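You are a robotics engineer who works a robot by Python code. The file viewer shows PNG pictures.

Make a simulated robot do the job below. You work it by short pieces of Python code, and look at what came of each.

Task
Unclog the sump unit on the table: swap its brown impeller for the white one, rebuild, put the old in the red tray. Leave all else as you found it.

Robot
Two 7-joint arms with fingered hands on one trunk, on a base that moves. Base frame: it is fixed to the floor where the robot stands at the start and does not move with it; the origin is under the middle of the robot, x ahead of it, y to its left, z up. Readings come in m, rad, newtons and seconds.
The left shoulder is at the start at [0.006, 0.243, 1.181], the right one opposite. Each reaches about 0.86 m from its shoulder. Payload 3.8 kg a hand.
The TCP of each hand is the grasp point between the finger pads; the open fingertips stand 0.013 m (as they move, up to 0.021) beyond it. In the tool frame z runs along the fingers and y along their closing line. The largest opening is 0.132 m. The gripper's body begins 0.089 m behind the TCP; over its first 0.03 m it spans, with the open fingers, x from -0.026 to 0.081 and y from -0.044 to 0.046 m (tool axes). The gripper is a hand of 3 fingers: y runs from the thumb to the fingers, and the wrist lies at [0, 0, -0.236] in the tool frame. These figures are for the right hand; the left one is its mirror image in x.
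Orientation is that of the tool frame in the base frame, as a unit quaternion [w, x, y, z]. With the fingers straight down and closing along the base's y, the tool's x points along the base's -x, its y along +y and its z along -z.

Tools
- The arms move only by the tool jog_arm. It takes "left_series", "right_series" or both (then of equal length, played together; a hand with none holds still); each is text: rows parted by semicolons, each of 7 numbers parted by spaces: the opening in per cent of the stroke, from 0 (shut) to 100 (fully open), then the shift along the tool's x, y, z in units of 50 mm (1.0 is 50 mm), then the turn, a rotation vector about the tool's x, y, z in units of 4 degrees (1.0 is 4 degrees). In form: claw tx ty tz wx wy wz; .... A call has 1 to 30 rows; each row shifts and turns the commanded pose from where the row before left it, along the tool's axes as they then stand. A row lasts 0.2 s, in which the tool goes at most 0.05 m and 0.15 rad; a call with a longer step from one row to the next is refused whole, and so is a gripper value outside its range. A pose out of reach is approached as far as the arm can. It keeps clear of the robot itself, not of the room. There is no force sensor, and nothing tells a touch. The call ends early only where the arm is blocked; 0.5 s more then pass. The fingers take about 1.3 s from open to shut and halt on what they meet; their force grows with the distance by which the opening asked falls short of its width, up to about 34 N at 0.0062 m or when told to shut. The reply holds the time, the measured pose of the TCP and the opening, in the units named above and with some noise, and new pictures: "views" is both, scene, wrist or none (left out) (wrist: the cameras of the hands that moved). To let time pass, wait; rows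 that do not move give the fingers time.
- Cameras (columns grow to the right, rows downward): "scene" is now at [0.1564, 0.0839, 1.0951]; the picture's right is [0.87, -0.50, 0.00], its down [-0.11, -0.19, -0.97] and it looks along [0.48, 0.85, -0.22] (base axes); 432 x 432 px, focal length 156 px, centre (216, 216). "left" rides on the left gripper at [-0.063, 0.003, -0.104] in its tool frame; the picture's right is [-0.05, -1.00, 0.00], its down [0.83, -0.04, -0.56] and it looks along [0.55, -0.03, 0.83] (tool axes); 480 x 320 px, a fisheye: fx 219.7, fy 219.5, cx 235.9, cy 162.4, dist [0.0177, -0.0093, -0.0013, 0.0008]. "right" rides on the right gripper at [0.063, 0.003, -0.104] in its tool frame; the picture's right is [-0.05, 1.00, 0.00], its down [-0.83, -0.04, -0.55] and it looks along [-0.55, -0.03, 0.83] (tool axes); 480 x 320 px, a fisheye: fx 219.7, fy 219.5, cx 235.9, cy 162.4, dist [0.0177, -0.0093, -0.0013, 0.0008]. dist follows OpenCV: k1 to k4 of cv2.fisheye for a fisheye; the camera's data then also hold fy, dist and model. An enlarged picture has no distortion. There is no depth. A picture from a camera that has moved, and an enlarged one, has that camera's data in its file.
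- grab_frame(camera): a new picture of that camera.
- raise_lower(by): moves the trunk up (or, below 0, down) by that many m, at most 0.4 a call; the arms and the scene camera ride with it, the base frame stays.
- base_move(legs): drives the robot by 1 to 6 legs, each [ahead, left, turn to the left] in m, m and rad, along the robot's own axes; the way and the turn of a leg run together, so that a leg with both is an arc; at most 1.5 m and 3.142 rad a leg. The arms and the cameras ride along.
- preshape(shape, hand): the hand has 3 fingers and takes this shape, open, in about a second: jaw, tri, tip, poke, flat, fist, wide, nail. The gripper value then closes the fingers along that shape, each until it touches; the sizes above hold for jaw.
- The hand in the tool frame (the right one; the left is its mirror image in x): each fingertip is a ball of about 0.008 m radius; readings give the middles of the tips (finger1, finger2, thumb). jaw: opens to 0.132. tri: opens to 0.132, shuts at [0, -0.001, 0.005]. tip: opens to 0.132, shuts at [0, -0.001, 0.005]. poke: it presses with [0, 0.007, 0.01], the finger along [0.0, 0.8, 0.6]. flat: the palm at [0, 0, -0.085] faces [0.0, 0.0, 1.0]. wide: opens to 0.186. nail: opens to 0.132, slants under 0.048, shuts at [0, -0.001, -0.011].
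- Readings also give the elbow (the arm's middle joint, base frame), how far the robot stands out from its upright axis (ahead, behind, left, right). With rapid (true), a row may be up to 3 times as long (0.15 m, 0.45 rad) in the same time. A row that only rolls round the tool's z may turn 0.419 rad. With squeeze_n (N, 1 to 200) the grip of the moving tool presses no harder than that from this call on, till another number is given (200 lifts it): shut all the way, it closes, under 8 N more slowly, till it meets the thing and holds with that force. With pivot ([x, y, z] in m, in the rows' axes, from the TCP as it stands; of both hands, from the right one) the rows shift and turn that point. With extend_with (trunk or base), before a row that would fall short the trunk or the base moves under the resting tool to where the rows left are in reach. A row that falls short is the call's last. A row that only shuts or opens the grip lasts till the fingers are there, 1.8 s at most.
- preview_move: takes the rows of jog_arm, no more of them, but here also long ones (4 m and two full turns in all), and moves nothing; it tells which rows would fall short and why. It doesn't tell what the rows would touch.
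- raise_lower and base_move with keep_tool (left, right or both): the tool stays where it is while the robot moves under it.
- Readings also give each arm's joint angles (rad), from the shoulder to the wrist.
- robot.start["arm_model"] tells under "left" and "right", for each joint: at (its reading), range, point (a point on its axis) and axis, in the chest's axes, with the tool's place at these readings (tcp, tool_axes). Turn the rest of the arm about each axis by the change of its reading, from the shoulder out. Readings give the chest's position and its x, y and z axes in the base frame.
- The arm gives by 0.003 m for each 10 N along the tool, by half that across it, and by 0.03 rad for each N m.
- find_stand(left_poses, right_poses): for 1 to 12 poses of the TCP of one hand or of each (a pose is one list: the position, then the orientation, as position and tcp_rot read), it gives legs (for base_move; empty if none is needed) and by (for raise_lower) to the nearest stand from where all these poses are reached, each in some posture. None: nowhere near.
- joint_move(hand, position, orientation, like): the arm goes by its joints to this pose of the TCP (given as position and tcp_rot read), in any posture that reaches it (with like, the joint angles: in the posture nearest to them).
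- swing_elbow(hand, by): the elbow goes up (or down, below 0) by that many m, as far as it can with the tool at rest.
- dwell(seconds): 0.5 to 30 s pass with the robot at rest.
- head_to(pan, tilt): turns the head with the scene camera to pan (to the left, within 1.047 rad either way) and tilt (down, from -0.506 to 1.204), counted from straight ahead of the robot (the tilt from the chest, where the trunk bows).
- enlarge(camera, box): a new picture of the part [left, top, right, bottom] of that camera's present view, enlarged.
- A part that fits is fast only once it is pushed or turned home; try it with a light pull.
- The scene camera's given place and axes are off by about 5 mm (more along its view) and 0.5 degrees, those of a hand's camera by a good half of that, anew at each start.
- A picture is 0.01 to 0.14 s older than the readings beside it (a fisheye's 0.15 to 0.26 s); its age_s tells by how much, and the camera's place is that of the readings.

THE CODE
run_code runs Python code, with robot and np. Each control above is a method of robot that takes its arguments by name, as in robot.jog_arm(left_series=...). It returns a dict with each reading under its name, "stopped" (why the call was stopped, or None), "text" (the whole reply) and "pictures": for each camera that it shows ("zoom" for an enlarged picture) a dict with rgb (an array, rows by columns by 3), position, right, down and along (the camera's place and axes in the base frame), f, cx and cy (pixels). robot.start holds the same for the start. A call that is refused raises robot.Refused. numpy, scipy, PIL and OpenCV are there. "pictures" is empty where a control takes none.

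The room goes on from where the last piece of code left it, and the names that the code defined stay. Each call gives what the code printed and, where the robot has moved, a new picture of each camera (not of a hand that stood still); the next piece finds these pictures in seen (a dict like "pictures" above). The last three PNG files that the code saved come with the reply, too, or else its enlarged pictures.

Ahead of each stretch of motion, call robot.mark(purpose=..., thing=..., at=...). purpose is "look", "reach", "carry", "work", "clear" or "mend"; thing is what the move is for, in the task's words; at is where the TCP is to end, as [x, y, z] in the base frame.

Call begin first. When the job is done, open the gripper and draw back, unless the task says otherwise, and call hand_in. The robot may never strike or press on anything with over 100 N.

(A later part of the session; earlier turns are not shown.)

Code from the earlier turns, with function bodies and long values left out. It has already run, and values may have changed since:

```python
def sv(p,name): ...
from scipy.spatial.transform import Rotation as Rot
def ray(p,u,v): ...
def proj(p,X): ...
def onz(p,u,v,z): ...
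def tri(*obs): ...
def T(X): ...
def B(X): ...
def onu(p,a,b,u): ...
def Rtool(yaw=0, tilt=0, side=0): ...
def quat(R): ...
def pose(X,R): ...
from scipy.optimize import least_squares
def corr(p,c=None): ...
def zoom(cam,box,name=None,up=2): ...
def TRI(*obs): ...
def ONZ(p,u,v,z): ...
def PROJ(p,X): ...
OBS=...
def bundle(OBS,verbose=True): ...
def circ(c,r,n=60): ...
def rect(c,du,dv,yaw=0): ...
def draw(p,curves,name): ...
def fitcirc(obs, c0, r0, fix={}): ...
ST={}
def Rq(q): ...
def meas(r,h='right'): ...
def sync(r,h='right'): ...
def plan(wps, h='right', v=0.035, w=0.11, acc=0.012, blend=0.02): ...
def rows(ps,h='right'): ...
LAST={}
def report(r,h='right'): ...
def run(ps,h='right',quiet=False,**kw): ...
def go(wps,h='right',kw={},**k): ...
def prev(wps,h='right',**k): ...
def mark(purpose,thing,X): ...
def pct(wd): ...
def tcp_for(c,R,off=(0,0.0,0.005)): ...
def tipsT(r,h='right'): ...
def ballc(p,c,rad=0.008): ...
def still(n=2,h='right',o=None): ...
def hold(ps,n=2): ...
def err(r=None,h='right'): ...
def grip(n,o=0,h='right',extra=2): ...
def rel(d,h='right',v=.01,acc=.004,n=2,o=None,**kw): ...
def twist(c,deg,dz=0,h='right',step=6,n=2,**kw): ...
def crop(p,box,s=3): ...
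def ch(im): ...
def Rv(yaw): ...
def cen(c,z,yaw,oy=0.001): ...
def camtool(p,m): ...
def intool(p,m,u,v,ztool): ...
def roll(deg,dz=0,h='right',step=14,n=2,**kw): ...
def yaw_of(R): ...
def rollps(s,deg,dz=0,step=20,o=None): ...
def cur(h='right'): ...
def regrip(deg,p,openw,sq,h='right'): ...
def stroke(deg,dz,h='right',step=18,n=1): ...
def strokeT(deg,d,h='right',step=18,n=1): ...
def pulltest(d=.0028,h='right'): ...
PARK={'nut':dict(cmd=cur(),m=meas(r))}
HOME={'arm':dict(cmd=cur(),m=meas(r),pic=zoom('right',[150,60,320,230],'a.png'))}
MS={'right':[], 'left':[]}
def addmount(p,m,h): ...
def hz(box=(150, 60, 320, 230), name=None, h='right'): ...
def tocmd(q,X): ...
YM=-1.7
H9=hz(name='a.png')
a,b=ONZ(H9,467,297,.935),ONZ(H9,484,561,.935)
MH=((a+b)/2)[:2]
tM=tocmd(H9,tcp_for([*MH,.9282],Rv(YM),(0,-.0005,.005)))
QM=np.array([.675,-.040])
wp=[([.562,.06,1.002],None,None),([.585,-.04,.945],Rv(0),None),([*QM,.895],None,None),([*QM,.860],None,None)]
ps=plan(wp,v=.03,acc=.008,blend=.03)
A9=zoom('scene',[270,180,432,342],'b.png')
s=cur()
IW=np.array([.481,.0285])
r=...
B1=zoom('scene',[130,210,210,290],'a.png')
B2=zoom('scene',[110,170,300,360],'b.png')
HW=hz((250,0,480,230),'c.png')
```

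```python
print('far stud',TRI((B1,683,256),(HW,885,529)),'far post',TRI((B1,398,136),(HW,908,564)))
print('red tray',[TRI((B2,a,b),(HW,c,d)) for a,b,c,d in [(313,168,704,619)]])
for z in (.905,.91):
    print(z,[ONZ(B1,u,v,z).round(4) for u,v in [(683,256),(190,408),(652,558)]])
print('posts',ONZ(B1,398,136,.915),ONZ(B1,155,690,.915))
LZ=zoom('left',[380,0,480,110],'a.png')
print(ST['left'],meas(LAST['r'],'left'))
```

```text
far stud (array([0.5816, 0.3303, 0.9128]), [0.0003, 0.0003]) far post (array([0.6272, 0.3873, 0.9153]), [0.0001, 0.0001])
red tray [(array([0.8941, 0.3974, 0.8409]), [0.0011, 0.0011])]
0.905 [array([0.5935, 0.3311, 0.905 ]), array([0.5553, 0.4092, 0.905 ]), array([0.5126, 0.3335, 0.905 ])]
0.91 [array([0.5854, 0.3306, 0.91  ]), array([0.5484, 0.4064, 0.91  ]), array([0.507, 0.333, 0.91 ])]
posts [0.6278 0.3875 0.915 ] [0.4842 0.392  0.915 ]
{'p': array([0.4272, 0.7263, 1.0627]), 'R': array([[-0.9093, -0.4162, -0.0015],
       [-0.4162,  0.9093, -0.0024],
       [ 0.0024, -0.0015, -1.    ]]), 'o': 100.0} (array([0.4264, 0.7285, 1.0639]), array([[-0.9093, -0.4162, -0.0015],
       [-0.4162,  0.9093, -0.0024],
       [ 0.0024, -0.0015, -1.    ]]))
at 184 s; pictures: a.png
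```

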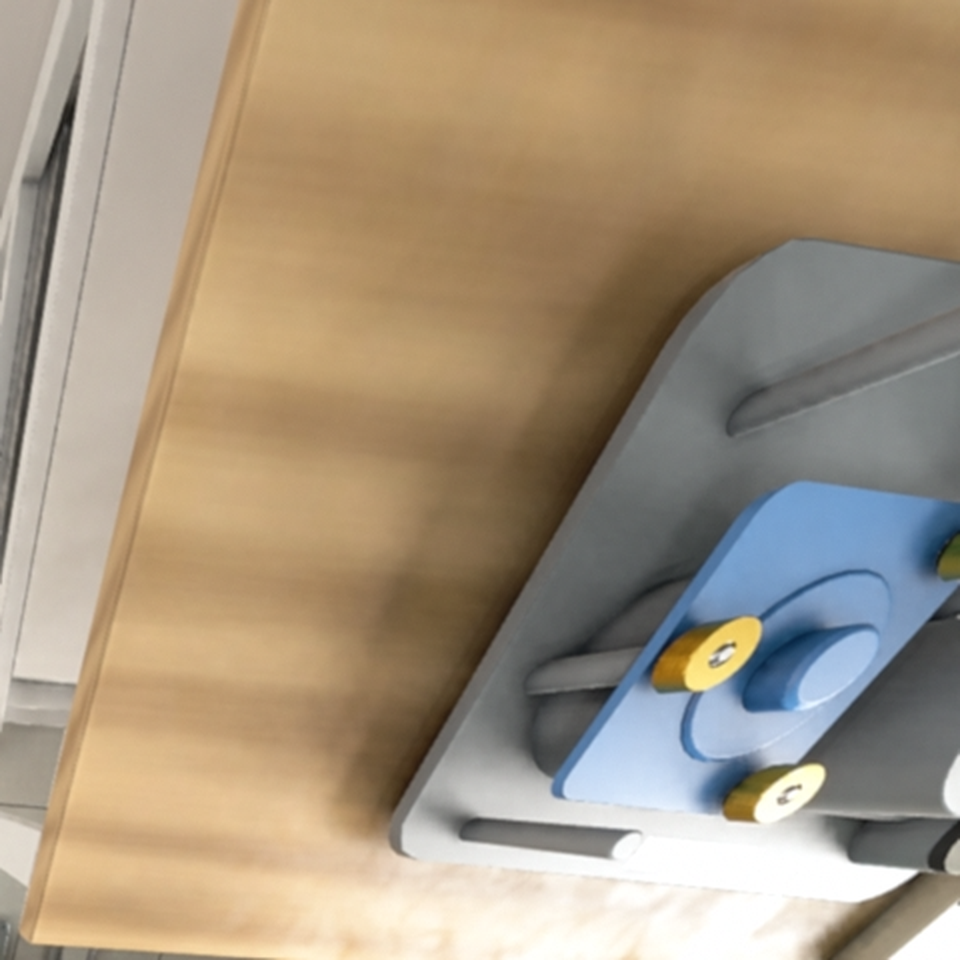

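```python
print('left stud',TRI((B1,190,406),(LZ,728,655)),'near stud',TRI((B1,652,556),(LZ,795,795)),'near post',TRI((B1,155,690),(LZ,628,845)),'knob',TRI((B1,487,392),(LZ,838,665)))
print('nut L top',fitcirc([(B1,[(115,440),(265,395),(205,372),(175,456),(230,437),(150,388)]),(LZ,[(686,685),(760,625),(740,617),(705,691),(700,645),(745,660)])],[.545,.405,.912],.011))
print('nut N top',fitcirc([(B1,[(574,575),(733,555),(660,510),(650,614)]),(LZ,[(752,815),(824,772),(805,765),(770,821)])],[.505,.333,.912],.011))
print('knob top',fitcirc([(B1,[(416,408),(558,378),(505,353),(470,433)]),(LZ,[(797,700),(877,635),(860,626),(812,705),(815,658),(862,672)])],[.543,.357,.912],.012))
print('cover corner FL',TRI((B1,255,318),(LZ,785,487)),'NL',TRI((B1,55,700),(LZ,565,793)))
for z in (.898,.90):
    print(z,'knob foot',ONZ(B1,487,511,z+.002),'edges',[ONZ(B1,u,v,z).round(4) for u,v in [(300,314),(600,303),(752,340),(745,650),(690,692),(250,710),(70,650),(205,370)]])
print('nut low',[fitcirc([(B1,[(577,622),(650,672),(733,610)])],[.5045,.3327,.903],.011,{0:.5045,3:.011})])
print('table left edge',ONZ(LZ,35,940,.82),ONZ(LZ,270,0,.82),ONZ(B2,0,268,.82),ONZ(B2,112,158,.82),'front',ONZ(LZ,400,952,.82))
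print('base left edge',ONZ(LZ,415,815,.849),ONZ(LZ,700,310,.849))
print('red tray rim',[ONZ(B2,u,v,.841).round(3) for u,v in [(96,245),(124,183),(313,168),(326,217)]])
```

```text
left stud (array([0.5453, 0.4054, 0.912 ]), [0.0005, 0.0005]) near stud (array([0.5039, 0.3329, 0.9124]), [0.0005, 0.0005]) near post (array([0.4822, 0.3915, 0.916 ]), [0.0007, 0.0007]) knob (array([0.5449, 0.3603, 0.9116]), [0.0005, 0.0005])
nut L top (array([0.546 , 0.406 , 0.9105, 0.0108]), 2.7)
nut N top (array([0.5055, 0.3329, 0.9104, 0.0108]), 4.2)
knob top (array([0.5445, 0.3601, 0.9117, 0.0109]), 3.9)
cover corner FL (array([0.5923, 0.4098, 0.8965]), [0.0008, 0.0008]) NL (array([0.5001, 0.4133, 0.8978]), [0.0009, 0.0009])
0.898 knob foot [0.5312 0.3596 0.9   ] edges [array([0.5917, 0.401 , 0.898 ]), array([0.5899, 0.3467, 0.898 ]), array([0.5752, 0.3188, 0.898 ]), array([0.5006, 0.3207, 0.898 ]), array([0.4937, 0.3281, 0.898 ]), array([0.4966, 0.3866, 0.898 ]), array([0.5102, 0.4142, 0.898 ]), array([0.5757, 0.4136, 0.898 ])]
0.9 knob foot [0.5288 0.3591 0.902 ] edges [array([0.5887, 0.4001, 0.9   ]), array([0.5868, 0.3463, 0.9   ]), array([0.5723, 0.3187, 0.9   ]), array([0.4986, 0.3206, 0.9   ]), array([0.4918, 0.328 , 0.9   ]), array([0.4946, 0.3857, 0.9   ]), array([0.5081, 0.413 , 0.9   ]), array([0.5729, 0.4124, 0.9   ])]
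nut low [(array([0.5045, 0.3329, 0.9024, 0.011 ]), 1.2)]
table left edge [0.4019 0.6067 0.82  ] [0.7128 0.6056 0.82  ] [0.7844 0.6027 0.82  ] [0.9924 0.5994 0.82  ] front [0.4074 0.3589 0.82  ]
base left edge [0.4865 0.4292 0.849 ] [0.6481 0.4309 0.849 ]
red tray rim [array([0.772, 0.53 , 0.841]), array([0.879, 0.547, 0.841]), array([0.897, 0.398, 0.841]), array([0.8  , 0.378, 0.841])]
at 184 s; pictures: none, as the robot has not moved
```

```python
NUT={'N':np.array([.5043,.3329]),'F':np.array([.5816,.3303]),'L':np.array([.5455,.4057])}
L='left'
mark('reach','near brass nut',[*NUT['N'],.914])
r=robot.preshape(shape='tri',hand='left'); print(r['left_fingertips'],r['left_shape'])
wp=[([.45,.60,1.04],Rv(270),pct(.08)),([.485,.45,1.0],Rv(160),pct(.045)),([.503,.345,.97],Rv(60),pct(.036)),([*NUT['N'],.938],Rv(40),None)]
ps=plan(wp,L,v=.06,w=.3,acc=.02,blend=.04); print(len(ps),robot.preview_move(left_series=rows(ps,L))['text'])
```

```text
[[-0.0122, 0.0738, 0.0058], [0.012, 0.0745, 0.0048], [-0.0004, -0.0753, 0.0034]] tri
22 left hand would fall short: row 11, 12, 13, 14, 15, 16, 17, 18, 19, 20, 21, 22 (row 11: joint 1, 7 at its end (1 is at the shoulder); short by 0.022 m and 0.279 rad; another posture of the arm reaches the last pose; with extend_with the robot looks for a place from which the rows are in reach)
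left fingertips at the last pose, as now bent (base frame): [[0.261, 0.554, 0.933], [0.25, 0.532, 0.933], [0.39, 0.479, 0.934]]
at 185 s; pictures: scene
```

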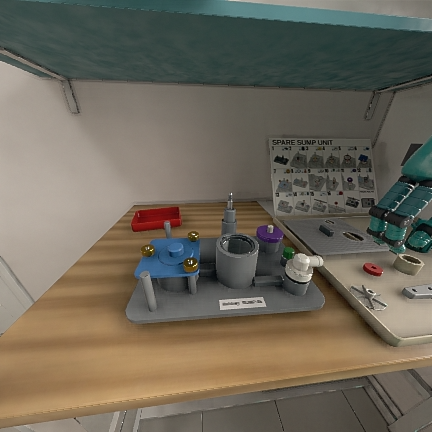

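```python
AM=robot.start['arm_model']
def fk(h,q,r=None):
    r=r or LAST['r']; a=AM[h]; R=np.eye(3); t=np.zeros(3); pts=[]
    for i in range(7):
        p=np.array(a['point'][i]); ax=np.array(a['axis'][i]); ax/=np.linalg.norm(ax); pts.append(R@p+t)
        Q=Rot.from_rotvec(ax*(q[i]-a['at'][i])).as_matrix(); t=R@(p-Q@p)+t; R=R@Q
    C=np.array(r['chest axes']).T; c=np.array(r['chest position'])
    return T(c+C@(R@np.array(a['tcp'])+t)), C@R@np.array(a['tool_axes']).T, [T(c+C@p) for p in pts]
r=LAST['r']
for h in ('left','right'):
    p,R,pts=fk(h,r[h+'_joint angles']); print(p,meas(r,h)[0],np.abs(R-meas(r,h)[1]).max().round(3),pts[3],pts[5])
def ik(h,p,R,q0):
    rg=np.array(AM[h]['range'])
    def f(q):
        a,Q,_=fk(h,q); return np.r_[(a-p)*10,Rot.from_matrix(Q@R.T).as_rotvec(),(q-q0)*0.003]
    s=least_squares(f,np.clip(q0,rg[:,0]+.01,rg[:,1]-.01),bounds=(rg[:,0],rg[:,1])); return s.x,np.linalg.norm(s.fun[:6]),fk(h,s.x)[2][3]
for y in (0,-90,90,180):
    print(y,ik(L,[*NUT['N'],.938],Rv(y),np.array(r['left_joint angles'])), ik(L,[*NUT['N'],.938],Rv(y),np.array([1.6,.9,-1.43,1.9,1.6,-1.38,np.radians(y-180)if y>0 else np.radians(y+180)])))
for y in (0,40,-90):
    wp=[([.45,.60,1.04],Rv(y*.3),pct(.08)),([.485,.45,1.0],Rv(y*.6),pct(.045)),([.503,.345,.97],Rv(y*.9),pct(.036)),([*NUT['N'],.938],Rv(y),None)]
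    ps=plan(wp,L,v=.04,w=.14,acc=.012,blend=.04); print(y,len(ps),robot.preview_move(left_series=rows(ps,L))['text'])
```

```text
[0.4259 0.7266 1.0621] [0.4264 0.7285 1.0639] 0.001 [0.1538 0.8341 1.3588] [0.4264 0.7268 1.2984]
[0.4911 0.0059 0.9367] [0.4915 0.0062 0.9374] 0.001 [ 0.289  -0.1988  1.2522] [0.4916 0.0066 1.1732]
0 (array([-1.1519,  2.5656,  1.1567,  2.2203, -1.6203,  0.3914, -0.1307]), np.float64(0.9506712531987553), array([0.3302, 0.7588, 1.3137])) (array([ 2.0583,  0.6027, -1.8895,  1.8194,  1.9175, -1.0034,  3.002 ]), np.float64(6.250311346881034e-05), array([0.4411, 0.583 , 1.3257]))
-90 (array([-1.1519,  2.5656,  1.1567,  2.2203, -1.6208,  0.3915, -1.7009]), np.float64(0.9506825374360238), array([0.3302, 0.7588, 1.3137])) (array([ 1.6735,  0.6367, -1.4249,  1.8214,  1.6092, -1.4135,  1.5161]), np.float64(3.0238186419506987e-06), array([0.4588, 0.625 , 1.2197]))
90 (array([-1.1519,  2.5656,  1.1564,  2.22  ,  1.5216, -0.3914, -1.702 ]), np.float64(0.9506147724003678), array([0.3302, 0.7588, 1.3137])) (array([ 1.6735,  0.6365, -1.4249,  1.8214,  1.6092, -1.4135, -1.6253]), np.float64(3.0244763254919847e-06), array([0.4588, 0.625 , 1.2197]))
180 (array([-1.1519,  2.5656,  1.1564,  2.2199,  1.5214, -0.3914, -0.131 ]), np.float64(0.9506260731887755), array([0.3302, 0.7588, 1.3137])) (array([ 1.6735,  0.6365, -1.4249,  1.8212,  1.6092, -1.4135, -0.0547]), np.float64(3.027388809937686e-06), array([0.4588, 0.625 , 1.2197]))
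0 14 left hand would fall short: row 8, 9, 10, 11, 12, 13, 14 (row 8: joint 1, 2 at its end (1 is at the shoulder); short by 0.03 m and 0.0 rad; another posture of the arm reaches the last pose; with extend_with the robot looks for a place from which the rows are in reach)
left fingertips at the last pose, as now bent (base frame): [[0.303, 0.584, 0.933], [0.281, 0.574, 0.933], [0.353, 0.443, 0.934]]
40 14 left hand would fall short: row 8, 9, 10, 11, 12, 13, 14 (row 8: joint 1, 2 at its end (1 is at the shoulder); short by 0.03 m and 0.035 rad; another posture of the arm reaches the last pose; with extend_with the robot looks for a place from which the rows are in reach)
left fingertips at the last pose, as now bent (base frame): [[0.261, 0.554, 0.933], [0.25, 0.532, 0.933], [0.39, 0.479, 0.934]]
-90 15 left hand would fall short: row 8, 9, 10, 11, 12, 13, 14, 15 (row 8: joint 1, 2 at its end (1 is at the shoulder); short by 0.026 m and 0.07 rad; another posture of the arm reaches the last pose; with extend_with the robot looks for a place from which the rows are in reach)
left fingertips at the last pose, as now bent (base frame): [[0.395, 0.531, 0.933], [0.385, 0.553, 0.933], [0.254, 0.481, 0.934]]
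at 185 s; pictures: scene
```

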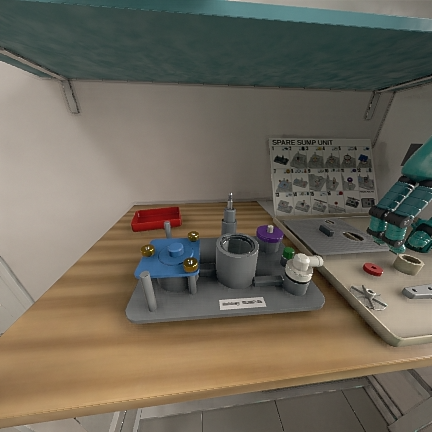

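```python
q0=np.array(LAST['r']['left_joint angles'])
tgt=np.array([.50,.36,1.0])
q1,e,el=ik(L,tgt,Rv(40),np.array([1.7,.7,-1.4,1.85,-1.5,1.42,.6])); print(q1,e,el)
for f in np.linspace(0,1,9):
    p,R,pts=fk(L,q0+(q1-q0)*f); print(round(f,2),'tcp',p.round(3),'z axis',T(R[:,2]).round(2),'wrist',pts[5].round(3),'elbow',pts[3].round(3))
```

```text
[ 1.7528  0.7584 -1.3572  1.895  -1.4112  1.484   0.6169] 5.745639065361231e-07 [0.4468 0.6535 1.2574]
0.0 tcp [0.426 0.727 1.062] z axis [-0. -0. -1.] wrist [0.426 0.727 1.298] elbow [0.154 0.834 1.359]
0.12 tcp [0.441 0.717 1.045] z axis [ 0.04 -0.13 -0.99] wrist [0.432 0.748 1.28 ] elbow [0.157 0.861 1.31 ]
0.25 tcp [0.462 0.689 1.027] z axis [ 0.05 -0.24 -0.97] wrist [0.451 0.747 1.255] elbow [0.181 0.875 1.262]
0.38 tcp [0.484 0.643 1.011] z axis [ 0.02 -0.33 -0.94] wrist [0.478 0.721 1.234] elbow [0.221 0.873 1.222]
0.5 tcp [0.502 0.584 1.002] z axis [-0.02 -0.37 -0.93] wrist [0.507 0.672 1.221] elbow [0.274 0.857 1.196]
0.62 tcp [0.513 0.519 0.998] z axis [-0.07 -0.36 -0.93] wrist [0.53  0.604 1.218] elbow [0.33  0.824 1.187]
0.75 tcp [0.514 0.456 0.999] z axis [-0.1  -0.28 -0.95] wrist [0.537 0.524 1.224] elbow [0.382 0.778 1.197]
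0.88 tcp [0.508 0.402 1.   ] z axis [-0.08 -0.16 -0.98] wrist [0.527 0.44  1.232] elbow [0.423 0.72  1.221]
1.0 tcp [0.5  0.36 1.  ] z axis [ 0.  0. -1.] wrist [0.5   0.36  1.236] elbow [0.447 0.653 1.257]
at 185 s; pictures: none, as the robot has not moved
```

```python
tgt=np.array([.503,.340,.995])
q1,e,el=ik(L,tgt,Rv(40),q1)
ps_=pose(tgt,Rv(40))
r=robot.joint_move(hand='left',position=ps_[:3],orientation=ps_[3:],like=[float(a) for a in q1]); LAST['r']=r
ST[L]={'p':tgt,'R':Rv(40),'o':100.}; report(r,L)
assert np.linalg.norm(err(r,L))<.008
ps=plan([([*NUT['N'],.975],None,pct(.07)),([*NUT['N'],.955],None,pct(.042)),([*NUT['N'],.938],None,pct(.036))],L,v=.008,acc=.004)
r=run(hold(ps,3),L)
K1=hz(name='a.png',h=L); KW=hz((60,0,400,250),'c.png',h=L); B3=zoom('scene',[140,190,240,290],'b.png')
```

```text
t 188.4 stop None | tcp [0.503  0.3409 0.9956] err mm [0.  0.9 0.6] rot deg [-0.03  0.23  0.12] | w 0.1319 | elbow [0.453 0.636 1.25 ]
  tips [[-0.0122, 0.0738, 0.0058], [0.012, 0.0745, 0.0048], [-0.0004, -0.0753, 0.0034]] q [1.745, 0.693, -1.347, 1.841, -1.428, 1.494, 0.628]
t 190.9 stop None | tcp [0.5035 0.3326 0.9374] err mm [-0.8 -0.3 -0.6] rot deg [-0.14  0.21 -0.03] | w 0.0372 | elbow [0.46  0.628 1.219]
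  tips [[-0.0124, 0.0248, 0.0045], [0.0117, 0.0251, 0.0044], [-0.0005, -0.0271, 0.0037]] q [1.663, 0.635, -1.414, 1.82, -1.536, 1.422, 0.642]
at 191 s; pictures: scene, left, a.png, c.png, b.png
```

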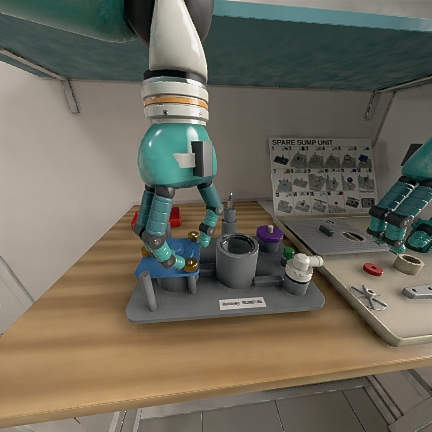

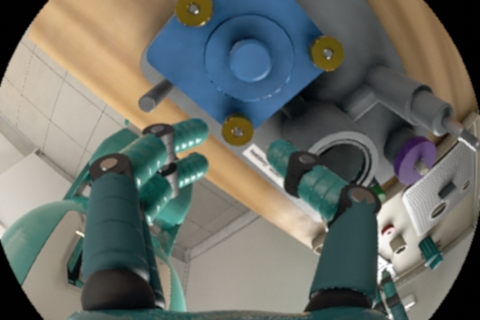

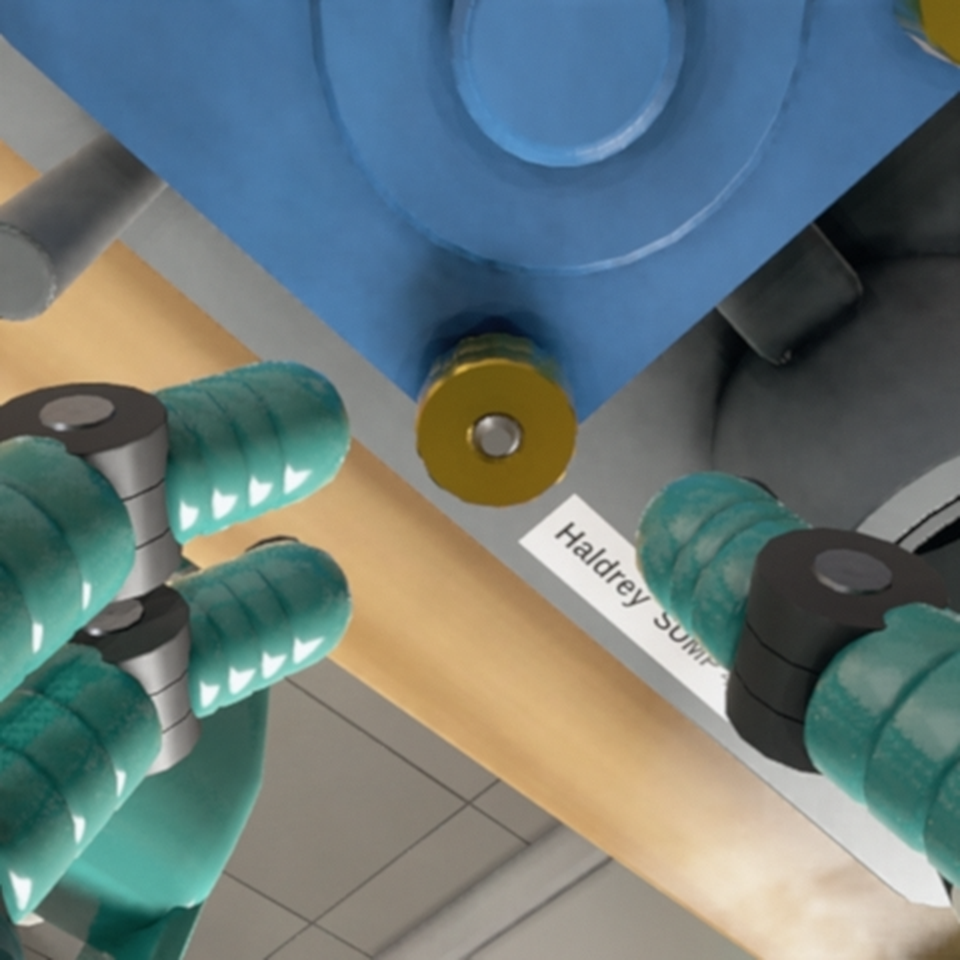

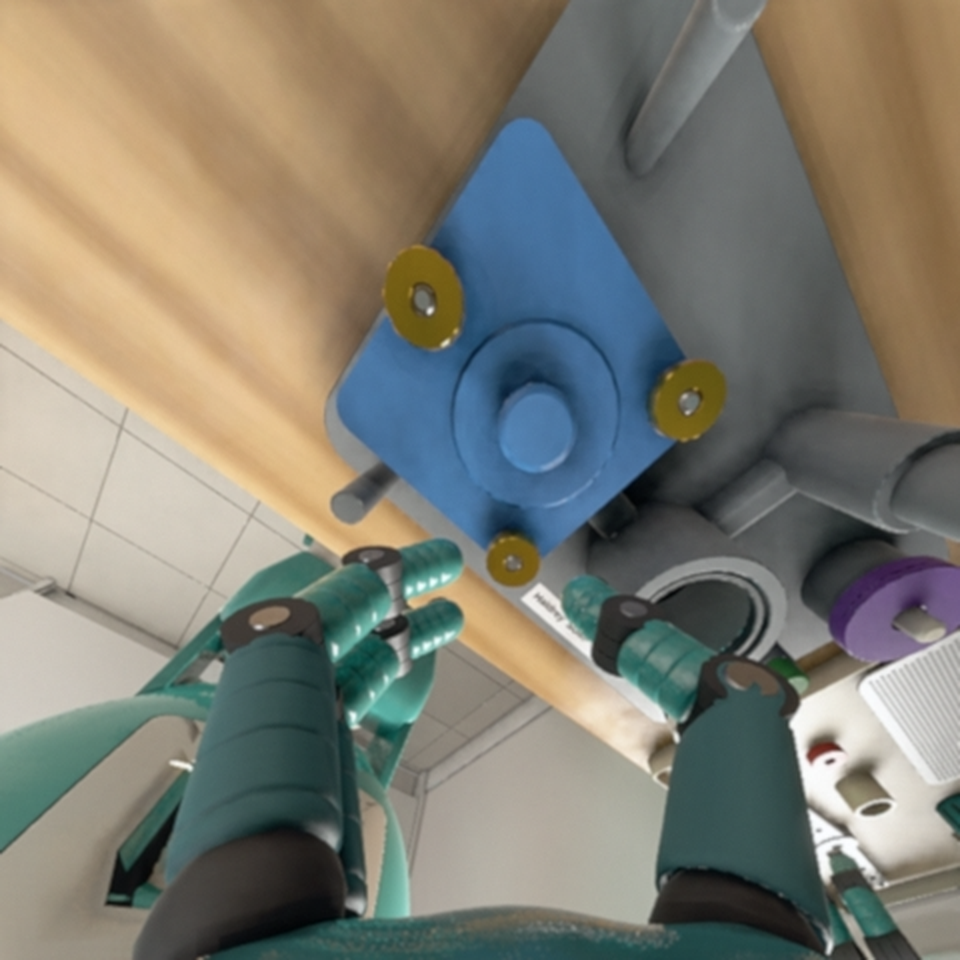

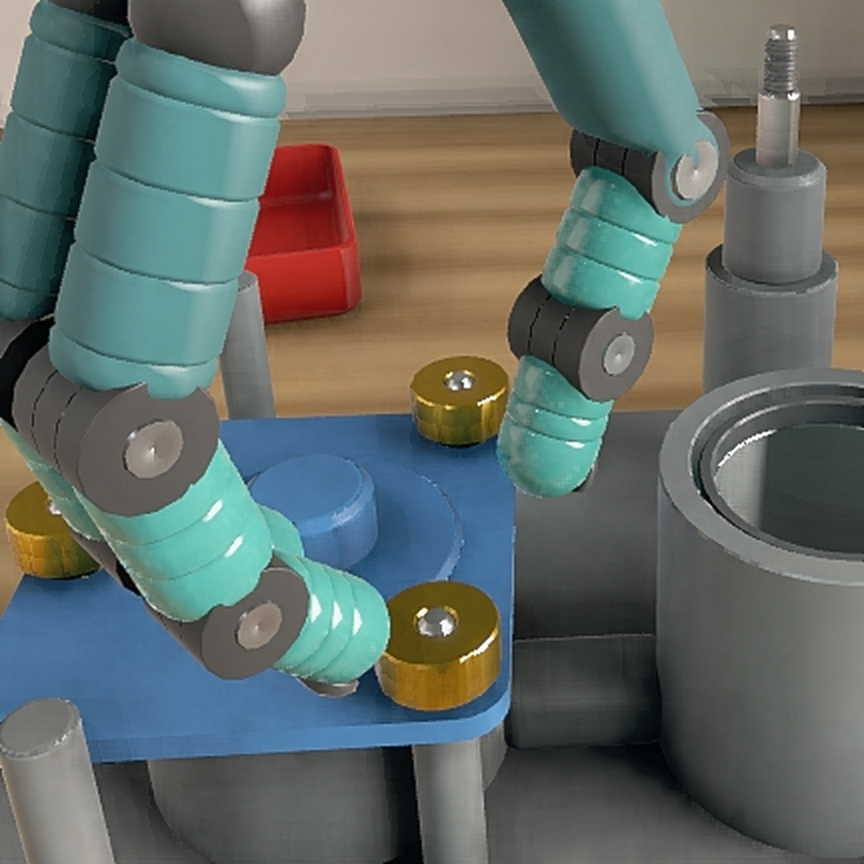

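```python
OBS['sN']=[(B1,652,556),(LZ,795,795),(K1,497,438),(B3,436,617)]
OBS['sF']=[(B1,683,256),(HW,885,529),(KW,690,402),(B3,459,377)]
OBS['sL']=[(B1,190,406),(LZ,728,655),(KW,424,299)]
OBS['postN']=[(B1,155,690),(LZ,628,845),(KW,347,506),(B3,40,728)]
OBS['knob']=[(B1,487,392),(LZ,838,665),(KW,538,431)]
OBS['labelFL']+=[(K1,575,493),(B2,497,590)];OBS['labelNL']+=[(K1,519,541),(B2,502,636)]
OBS['labelFR']+=[(B2,697,577)];OBS['labelNR']+=[(B2,711,621)]
OBS['stud']+=[(B3,782,29)]
P=bundle(OBS)
print('boss foot',fitcirc([(B1,[(450,601),(303,510),(360,583),(540,588),(687,450)]),(KW,[(454,420),(545,321),(620,410)])],[.5445,.36,.898],.031))
print('boss top',fitcirc([(B1,[(450,588),(314,505),(370,572),(540,577),(676,445)]),(K1,[(560,268),(420,225),(700,222),(330,60),(797,60)])],[.5445,.36,.898],.031))
print('nut top',fitcirc([(K1,[(416,432),(577,432),(497,506),(497,360)]),(B3,[(378,628),(500,618),(440,581),(440,664)])],[.504,.333,.91],.011))
print('knob side',fitcirc([(K1,[(452,55),(685,48),(565,167)]),(B1,[(406,420),(578,395),(480,452)])],[.5445,.36,.91],.013))
```

```text
{'scene': array([-0.0009,  0.0016, -0.0014,  0.0072,  0.0105, -0.0008]), 'left': array([-0.0006, -0.0001, -0.0017,  0.0121, -0.0014, -0.0039]), 'right': array([ 0.001 ,  0.0011, -0.    ,  0.0032, -0.0005,  0.0022])}
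stud [0.6246 0.2525 0.9782] [(-2, 0), (-1, 0), (-2, 2), (1, 1), (1, 1), (7, -6), (-1, -4), (-3, 6), (-1, 5), (2, -1), (0, 0), (-2, 2), (0, -1)]
L1 [0.626  0.3022 0.9613] [(1, 0), (1, -3), (1, 0), (1, 1), (-1, 0), (2, 0), (4, -4), (-3, 0)]
L2 [0.6265 0.3375 0.9617] [(0, -1), (0, 0), (0, -1), (1, -1)]
L3 [0.6277 0.373  0.9613] [(-2, 0), (0, 0), (0, 0)]
L4 [0.6299 0.4051 0.961 ] [(0, 1), (0, 0)]
R1 [0.6238 0.2016 0.9611] [(4, -1), (0, 0), (2, 1), (-2, -1), (3, 0), (1, -1), (0, -1), (-7, 4), (1, 0), (0, -1)]
R2 [0.6233 0.1662 0.9611] [(4, -1), (0, 0), (2, -1), (0, 0), (0, 0)]
green [0.5516 0.1459 0.8839] [(0, 1), (-1, 0), (1, 3)]
imp [0.4817 0.0275 0.84  ] [(2, -1), (-1, 0)]
elbow [0.4986 0.1609 0.9131] [(0, 0), (-1, 0), (4, 1)]
labelNR [0.4672 0.2214 0.8481] [(0, 2), (-1, 0), (1, -1)]
labelNL [0.4694 0.2916 0.8474] [(0, 1), (-1, 0), (2, 1), (0, 0)]
labelFR [0.4826 0.2205 0.8491] [(0, 0), (0, 0), (0, 0)]
labelFL [0.4851 0.2916 0.8483] [(2, 0), (-2, 0), (0, 3), (-1, 0)]
R3 [0.621  0.1323 0.9614] [(0, 0), (0, 0)]
ppin [0.6118 0.1603 0.9045] [(0, 0), (-1, 0), (0, -1), (0, 0)]
sN [0.5052 0.3329 0.9117] [(1, 0), (0, -1), (-1, 1), (0, 1)]
sF [0.5827 0.3315 0.9124] [(-4, -1), (0, 0), (0, 0), (-2, 0)]
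sL [0.5464 0.406  0.9119] [(0, -1), (0, -2), (0, 0)]
postN [0.4829 0.3919 0.9154] [(-1, 1), (0, -1), (0, 0), (-3, -2)]
knob [0.5451 0.36   0.9117] [(3, 2), (0, 2), (0, -1)]
boss foot (array([0.5446, 0.3599, 0.8973, 0.0298]), 1.4)
boss top (array([0.5447, 0.3594, 0.8985, 0.0285]), 2.6)
nut top (array([0.5052, 0.3327, 0.9107, 0.0106]), 1.4)
knob side (array([0.5449, 0.3596, 0.9106, 0.013 ]), 1.4)
at 191 s; pictures: none, as the robot has not moved
```

```python
NUT={'N':P['sN'][:2].copy(),'F':P['sF'][:2].copy(),'L':P['sL'][:2].copy()}
c=ONZ(K1,497,438,.912); tN=tocmd(K1,[c[0],c[1],.9135]); tN[2]=.9132; print(tN)
r=run(hold(plan([(tN,None,pct(.030))],L,v=.01,acc=.005),1),L)
r=grip(18,h=L,extra=1)
NB=(205,105,275,175)
N1=hz(NB,'a.png',L); 
mark('work','near brass nut',tN)
r=run(hold(rollps(cur(L),125,.0003,step=9),2),L,rapid=True)
N2=hz(NB,'b.png',L); B3=zoom('scene',[155,220,227,292],'c.png')
```

```text
[0.5063 0.3333 0.9132]
t 192.1 stop None | tcp [0.5067 0.3339 0.9134] err mm [0.4 0.5 0.2] rot deg [-0.14  0.21 -0.03] | w 0.0309 | elbow [0.462 0.621 1.203]
  tips [[-0.0123, 0.0231, 0.0047], [0.012, 0.0228, 0.0051], [0.0006, -0.0237, 0.0041]] q [1.627, 0.618, -1.442, 1.805, -1.58, 1.393, 0.637]
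t 193.8 stop None | tcp [0.5071 0.334  0.9132] err mm [0.8 0.7 0. ] rot deg [-0.14  0.21 -0.03] | w 0.0122 | elbow [0.462 0.621 1.203]
  tips [[-0.0118, 0.0098, 0.0053], [0.0125, 0.0126, 0.0054], [-0.0002, -0.0174, 0.0041]] q [1.627, 0.62, -1.443, 1.805, -1.581, 1.391, 0.637]
t 197.6 stop None | tcp [0.5045 0.3337 0.9132] err mm [-1.7  0.4 -0.3] rot deg [-0.07  0.15  0.1 ] | w 0.009 | elbow [0.458 0.624 1.202]
  tips [[-0.0126, 0.0076, 0.0041], [0.012, 0.0113, 0.0051], [0.0003, -0.0137, 0.0032]] q [1.62, 0.62, -1.433, 1.81, -1.588, 1.401, 2.826]
at 198 s; pictures: scene, left, a.png, b.png, c.png
```

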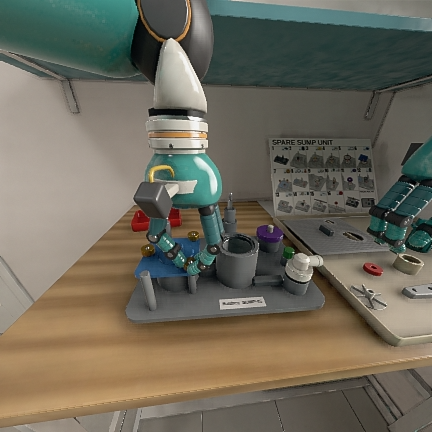

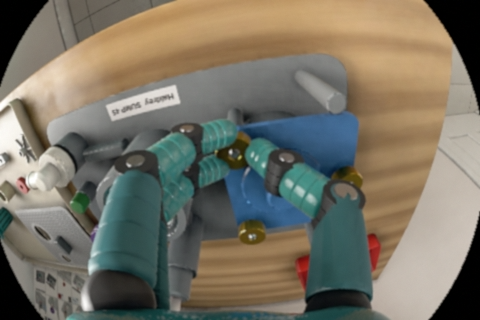

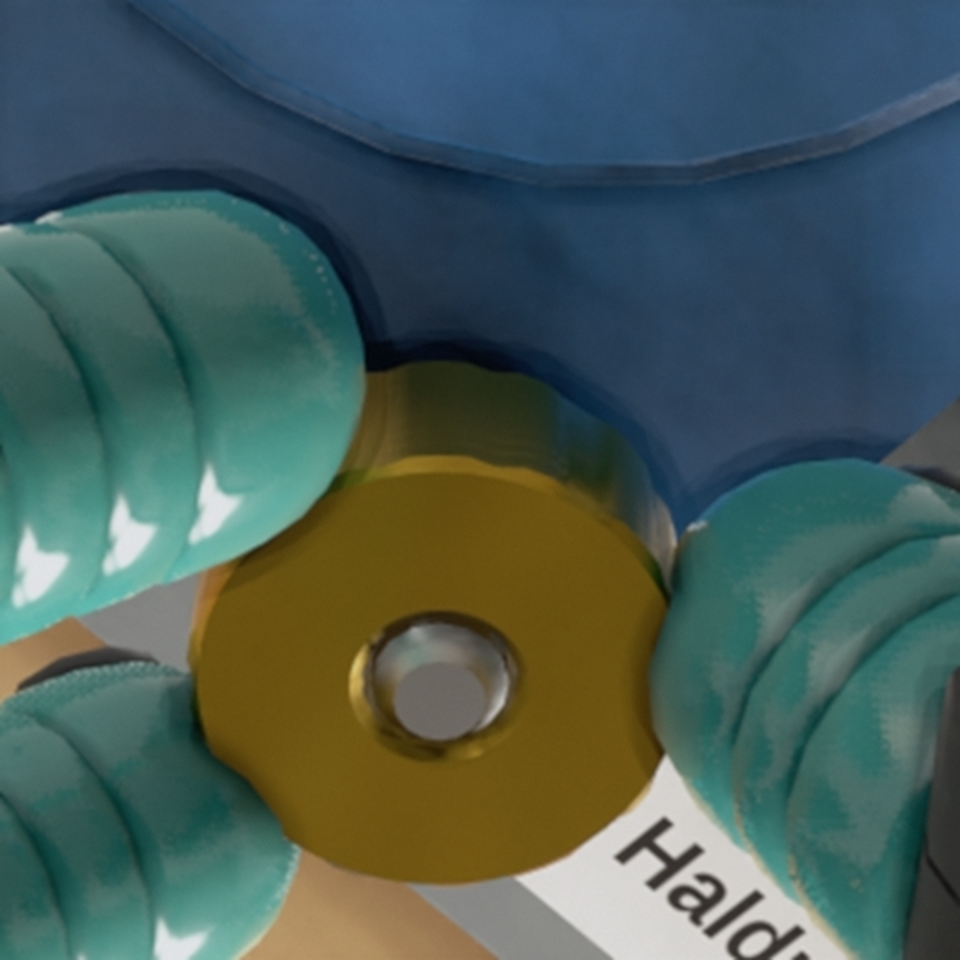

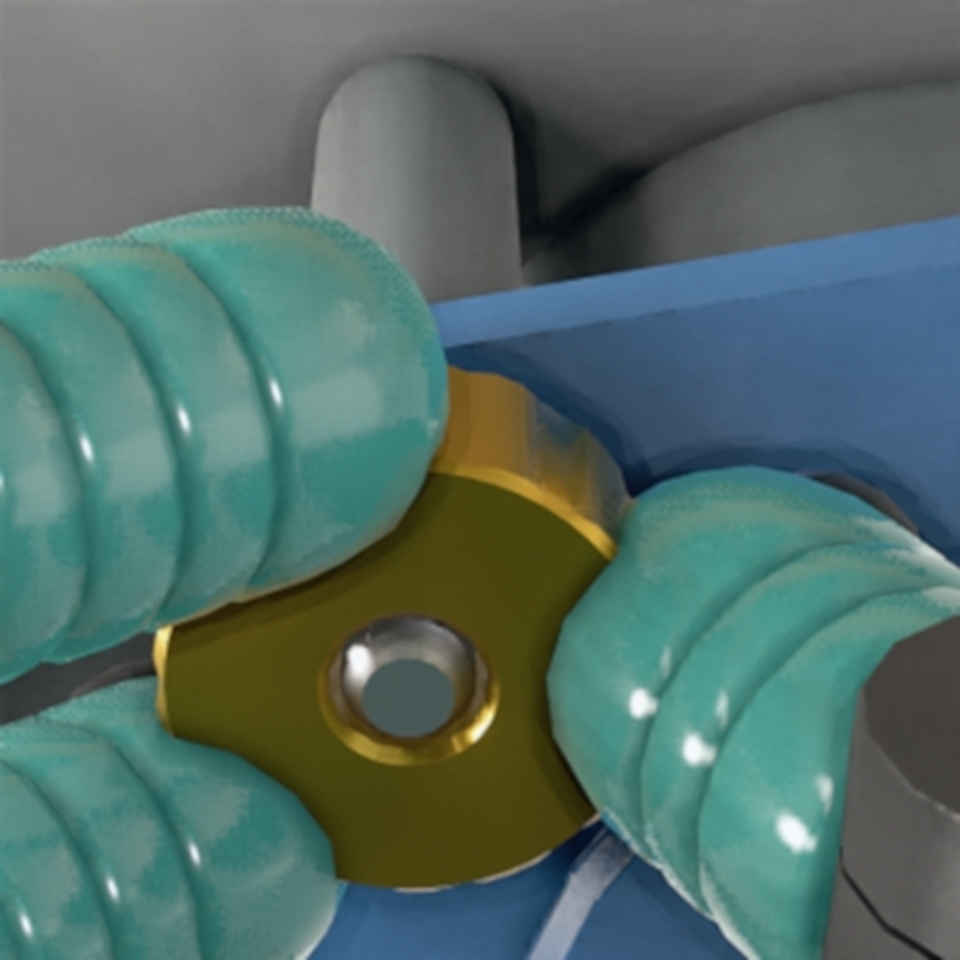

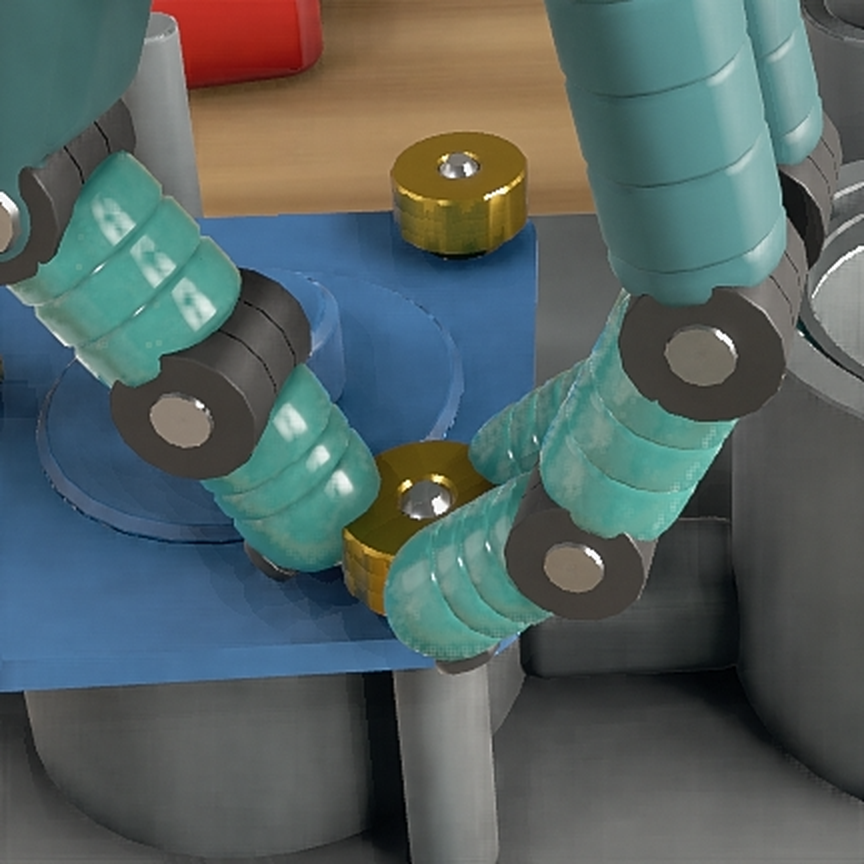

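```python
def intool2(q,u,v,z):
    X=ONZ(q,u,v,z); return X.round(4),(q['m'][1].T@B(X-q['m'][0])).round(4), tocmd(q,X).round(4)
print(intool2(N1,440,700,.912),intool2(N2,408,698,.912))
OBS['sN']+=[(N1,440,700),(N2,408,698)]
NW=hz((60,0,400,250),'a.png',L)
print(np.array([m[0] for m in MS[L]]))
```

```text
(array([0.506 , 0.3331, 0.912 ]), array([ 0.0014, -0.0001,  0.0012]), array([0.5052, 0.3324, 0.912 ])) (array([0.5055, 0.3324, 0.912 ]), array([0.0012, 0.0011, 0.0012]), array([0.5072, 0.332 , 0.9123]))
[[-0.0617  0.0022 -0.1044]
 [-0.0641  0.0035 -0.1057]
 [-0.0641  0.0035 -0.1057]
 [-0.0616  0.0035 -0.1046]
 [-0.0625  0.0019 -0.1033]
 [-0.0625  0.0019 -0.1033]]
at 198 s; pictures: a.png
```

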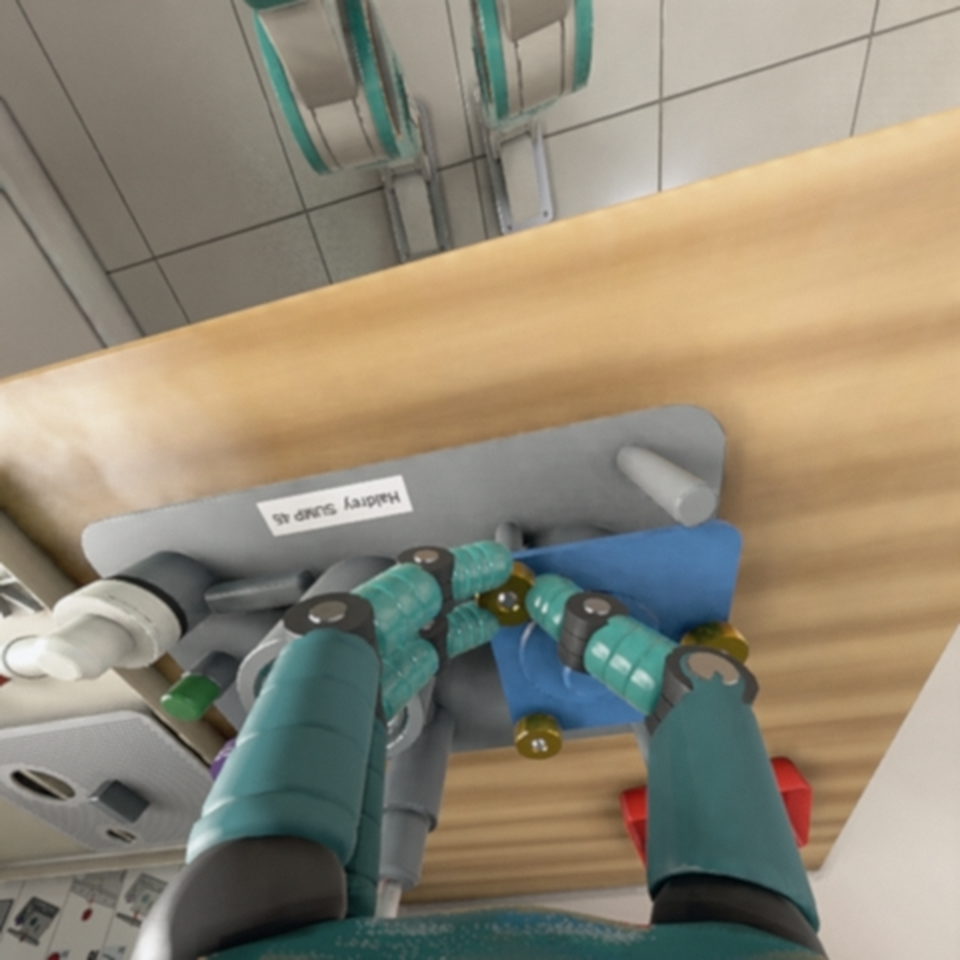

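```python
def rewind(c,z,yaw_to,lift=.017,openw=.029,h=L,yaw_from=None):
    s=cur(h); y0=yaw_of(s[1]) if yaw_from is None else yaw_from; d=yaw_to-y0; o=pct(openw)
    run([(s[0],s[1],o)],h,quiet=True)
    top=np.array([c[0],c[1],z+lift]); ps=[(s[0]+[0,0,lift*.35],s[1],o),(s[0]+[0,0,lift*.8],s[1],o)]
    ps+=rollps((top,s[1],o),d,0,step=24)
    R=ps[-1][1]; ps+=[(top-[0,0,lift*f],R,o) for f in (.3,.7,.92,1,1)]
    return run(ps,h,quiet=True,rapid=True)
def close(n,h=L): return run([(ST[h]['p'],ST[h]['R'],0)]*2,h,quiet=True,squeeze_n=n)
cN=np.array([.5060,.3325])
r=rewind(cN,.9138,-160); report(r,L)
N3=hz(NB,'a.png',L)
r=close(10); report(r,L)
r=strokeT(325,[0,0,.0003],L,step=16,n=2); report(r,L)
N4=hz(NB,'b.png',L); B3=zoom('scene',[155,220,227,292],'c.png')
```

```text
t 203.6 stop None | tcp [0.5064 0.333  0.9141] err mm [0.4 0.5 0.3] rot deg [-0.   -0.11  0.22] | w 0.0288 | elbow [0.458 0.624 1.196]
  tips [[-0.0127, 0.0231, 0.0043], [0.0122, 0.0231, 0.0047], [0.0008, -0.0243, 0.0041]] q [1.609, 0.613, -1.421, 1.805, -1.597, 1.414, -2.845]
t 205.7 stop None | tcp [0.5063 0.3335 0.9139] err mm [0.3 1.  0.1] rot deg [ 0.11 -0.    0.22] | w 0.0136 | elbow [0.458 0.624 1.196]
  tips [[-0.0117, 0.0129, 0.0053], [0.0122, 0.0116, 0.0056], [0.0005, -0.0173, 0.0043]] q [1.609, 0.613, -1.421, 1.805, -1.597, 1.414, -2.845]
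t 210.8 stop None | tcp [0.5067 0.3331 0.9142] err mm [0.7 0.6 0.1] rot deg [0.15 0.07 0.33] | w 0.0134 | elbow [0.46  0.624 1.177]
  tips [[-0.0117, 0.0129, 0.0053], [0.0115, 0.0116, 0.0033], [0.0005, -0.0173, 0.0043]] q [1.538, 0.597, -1.33, 1.803, -1.651, 1.497, 2.826]
at 211 s; pictures: scene, left, a.png, b.png, c.png
```

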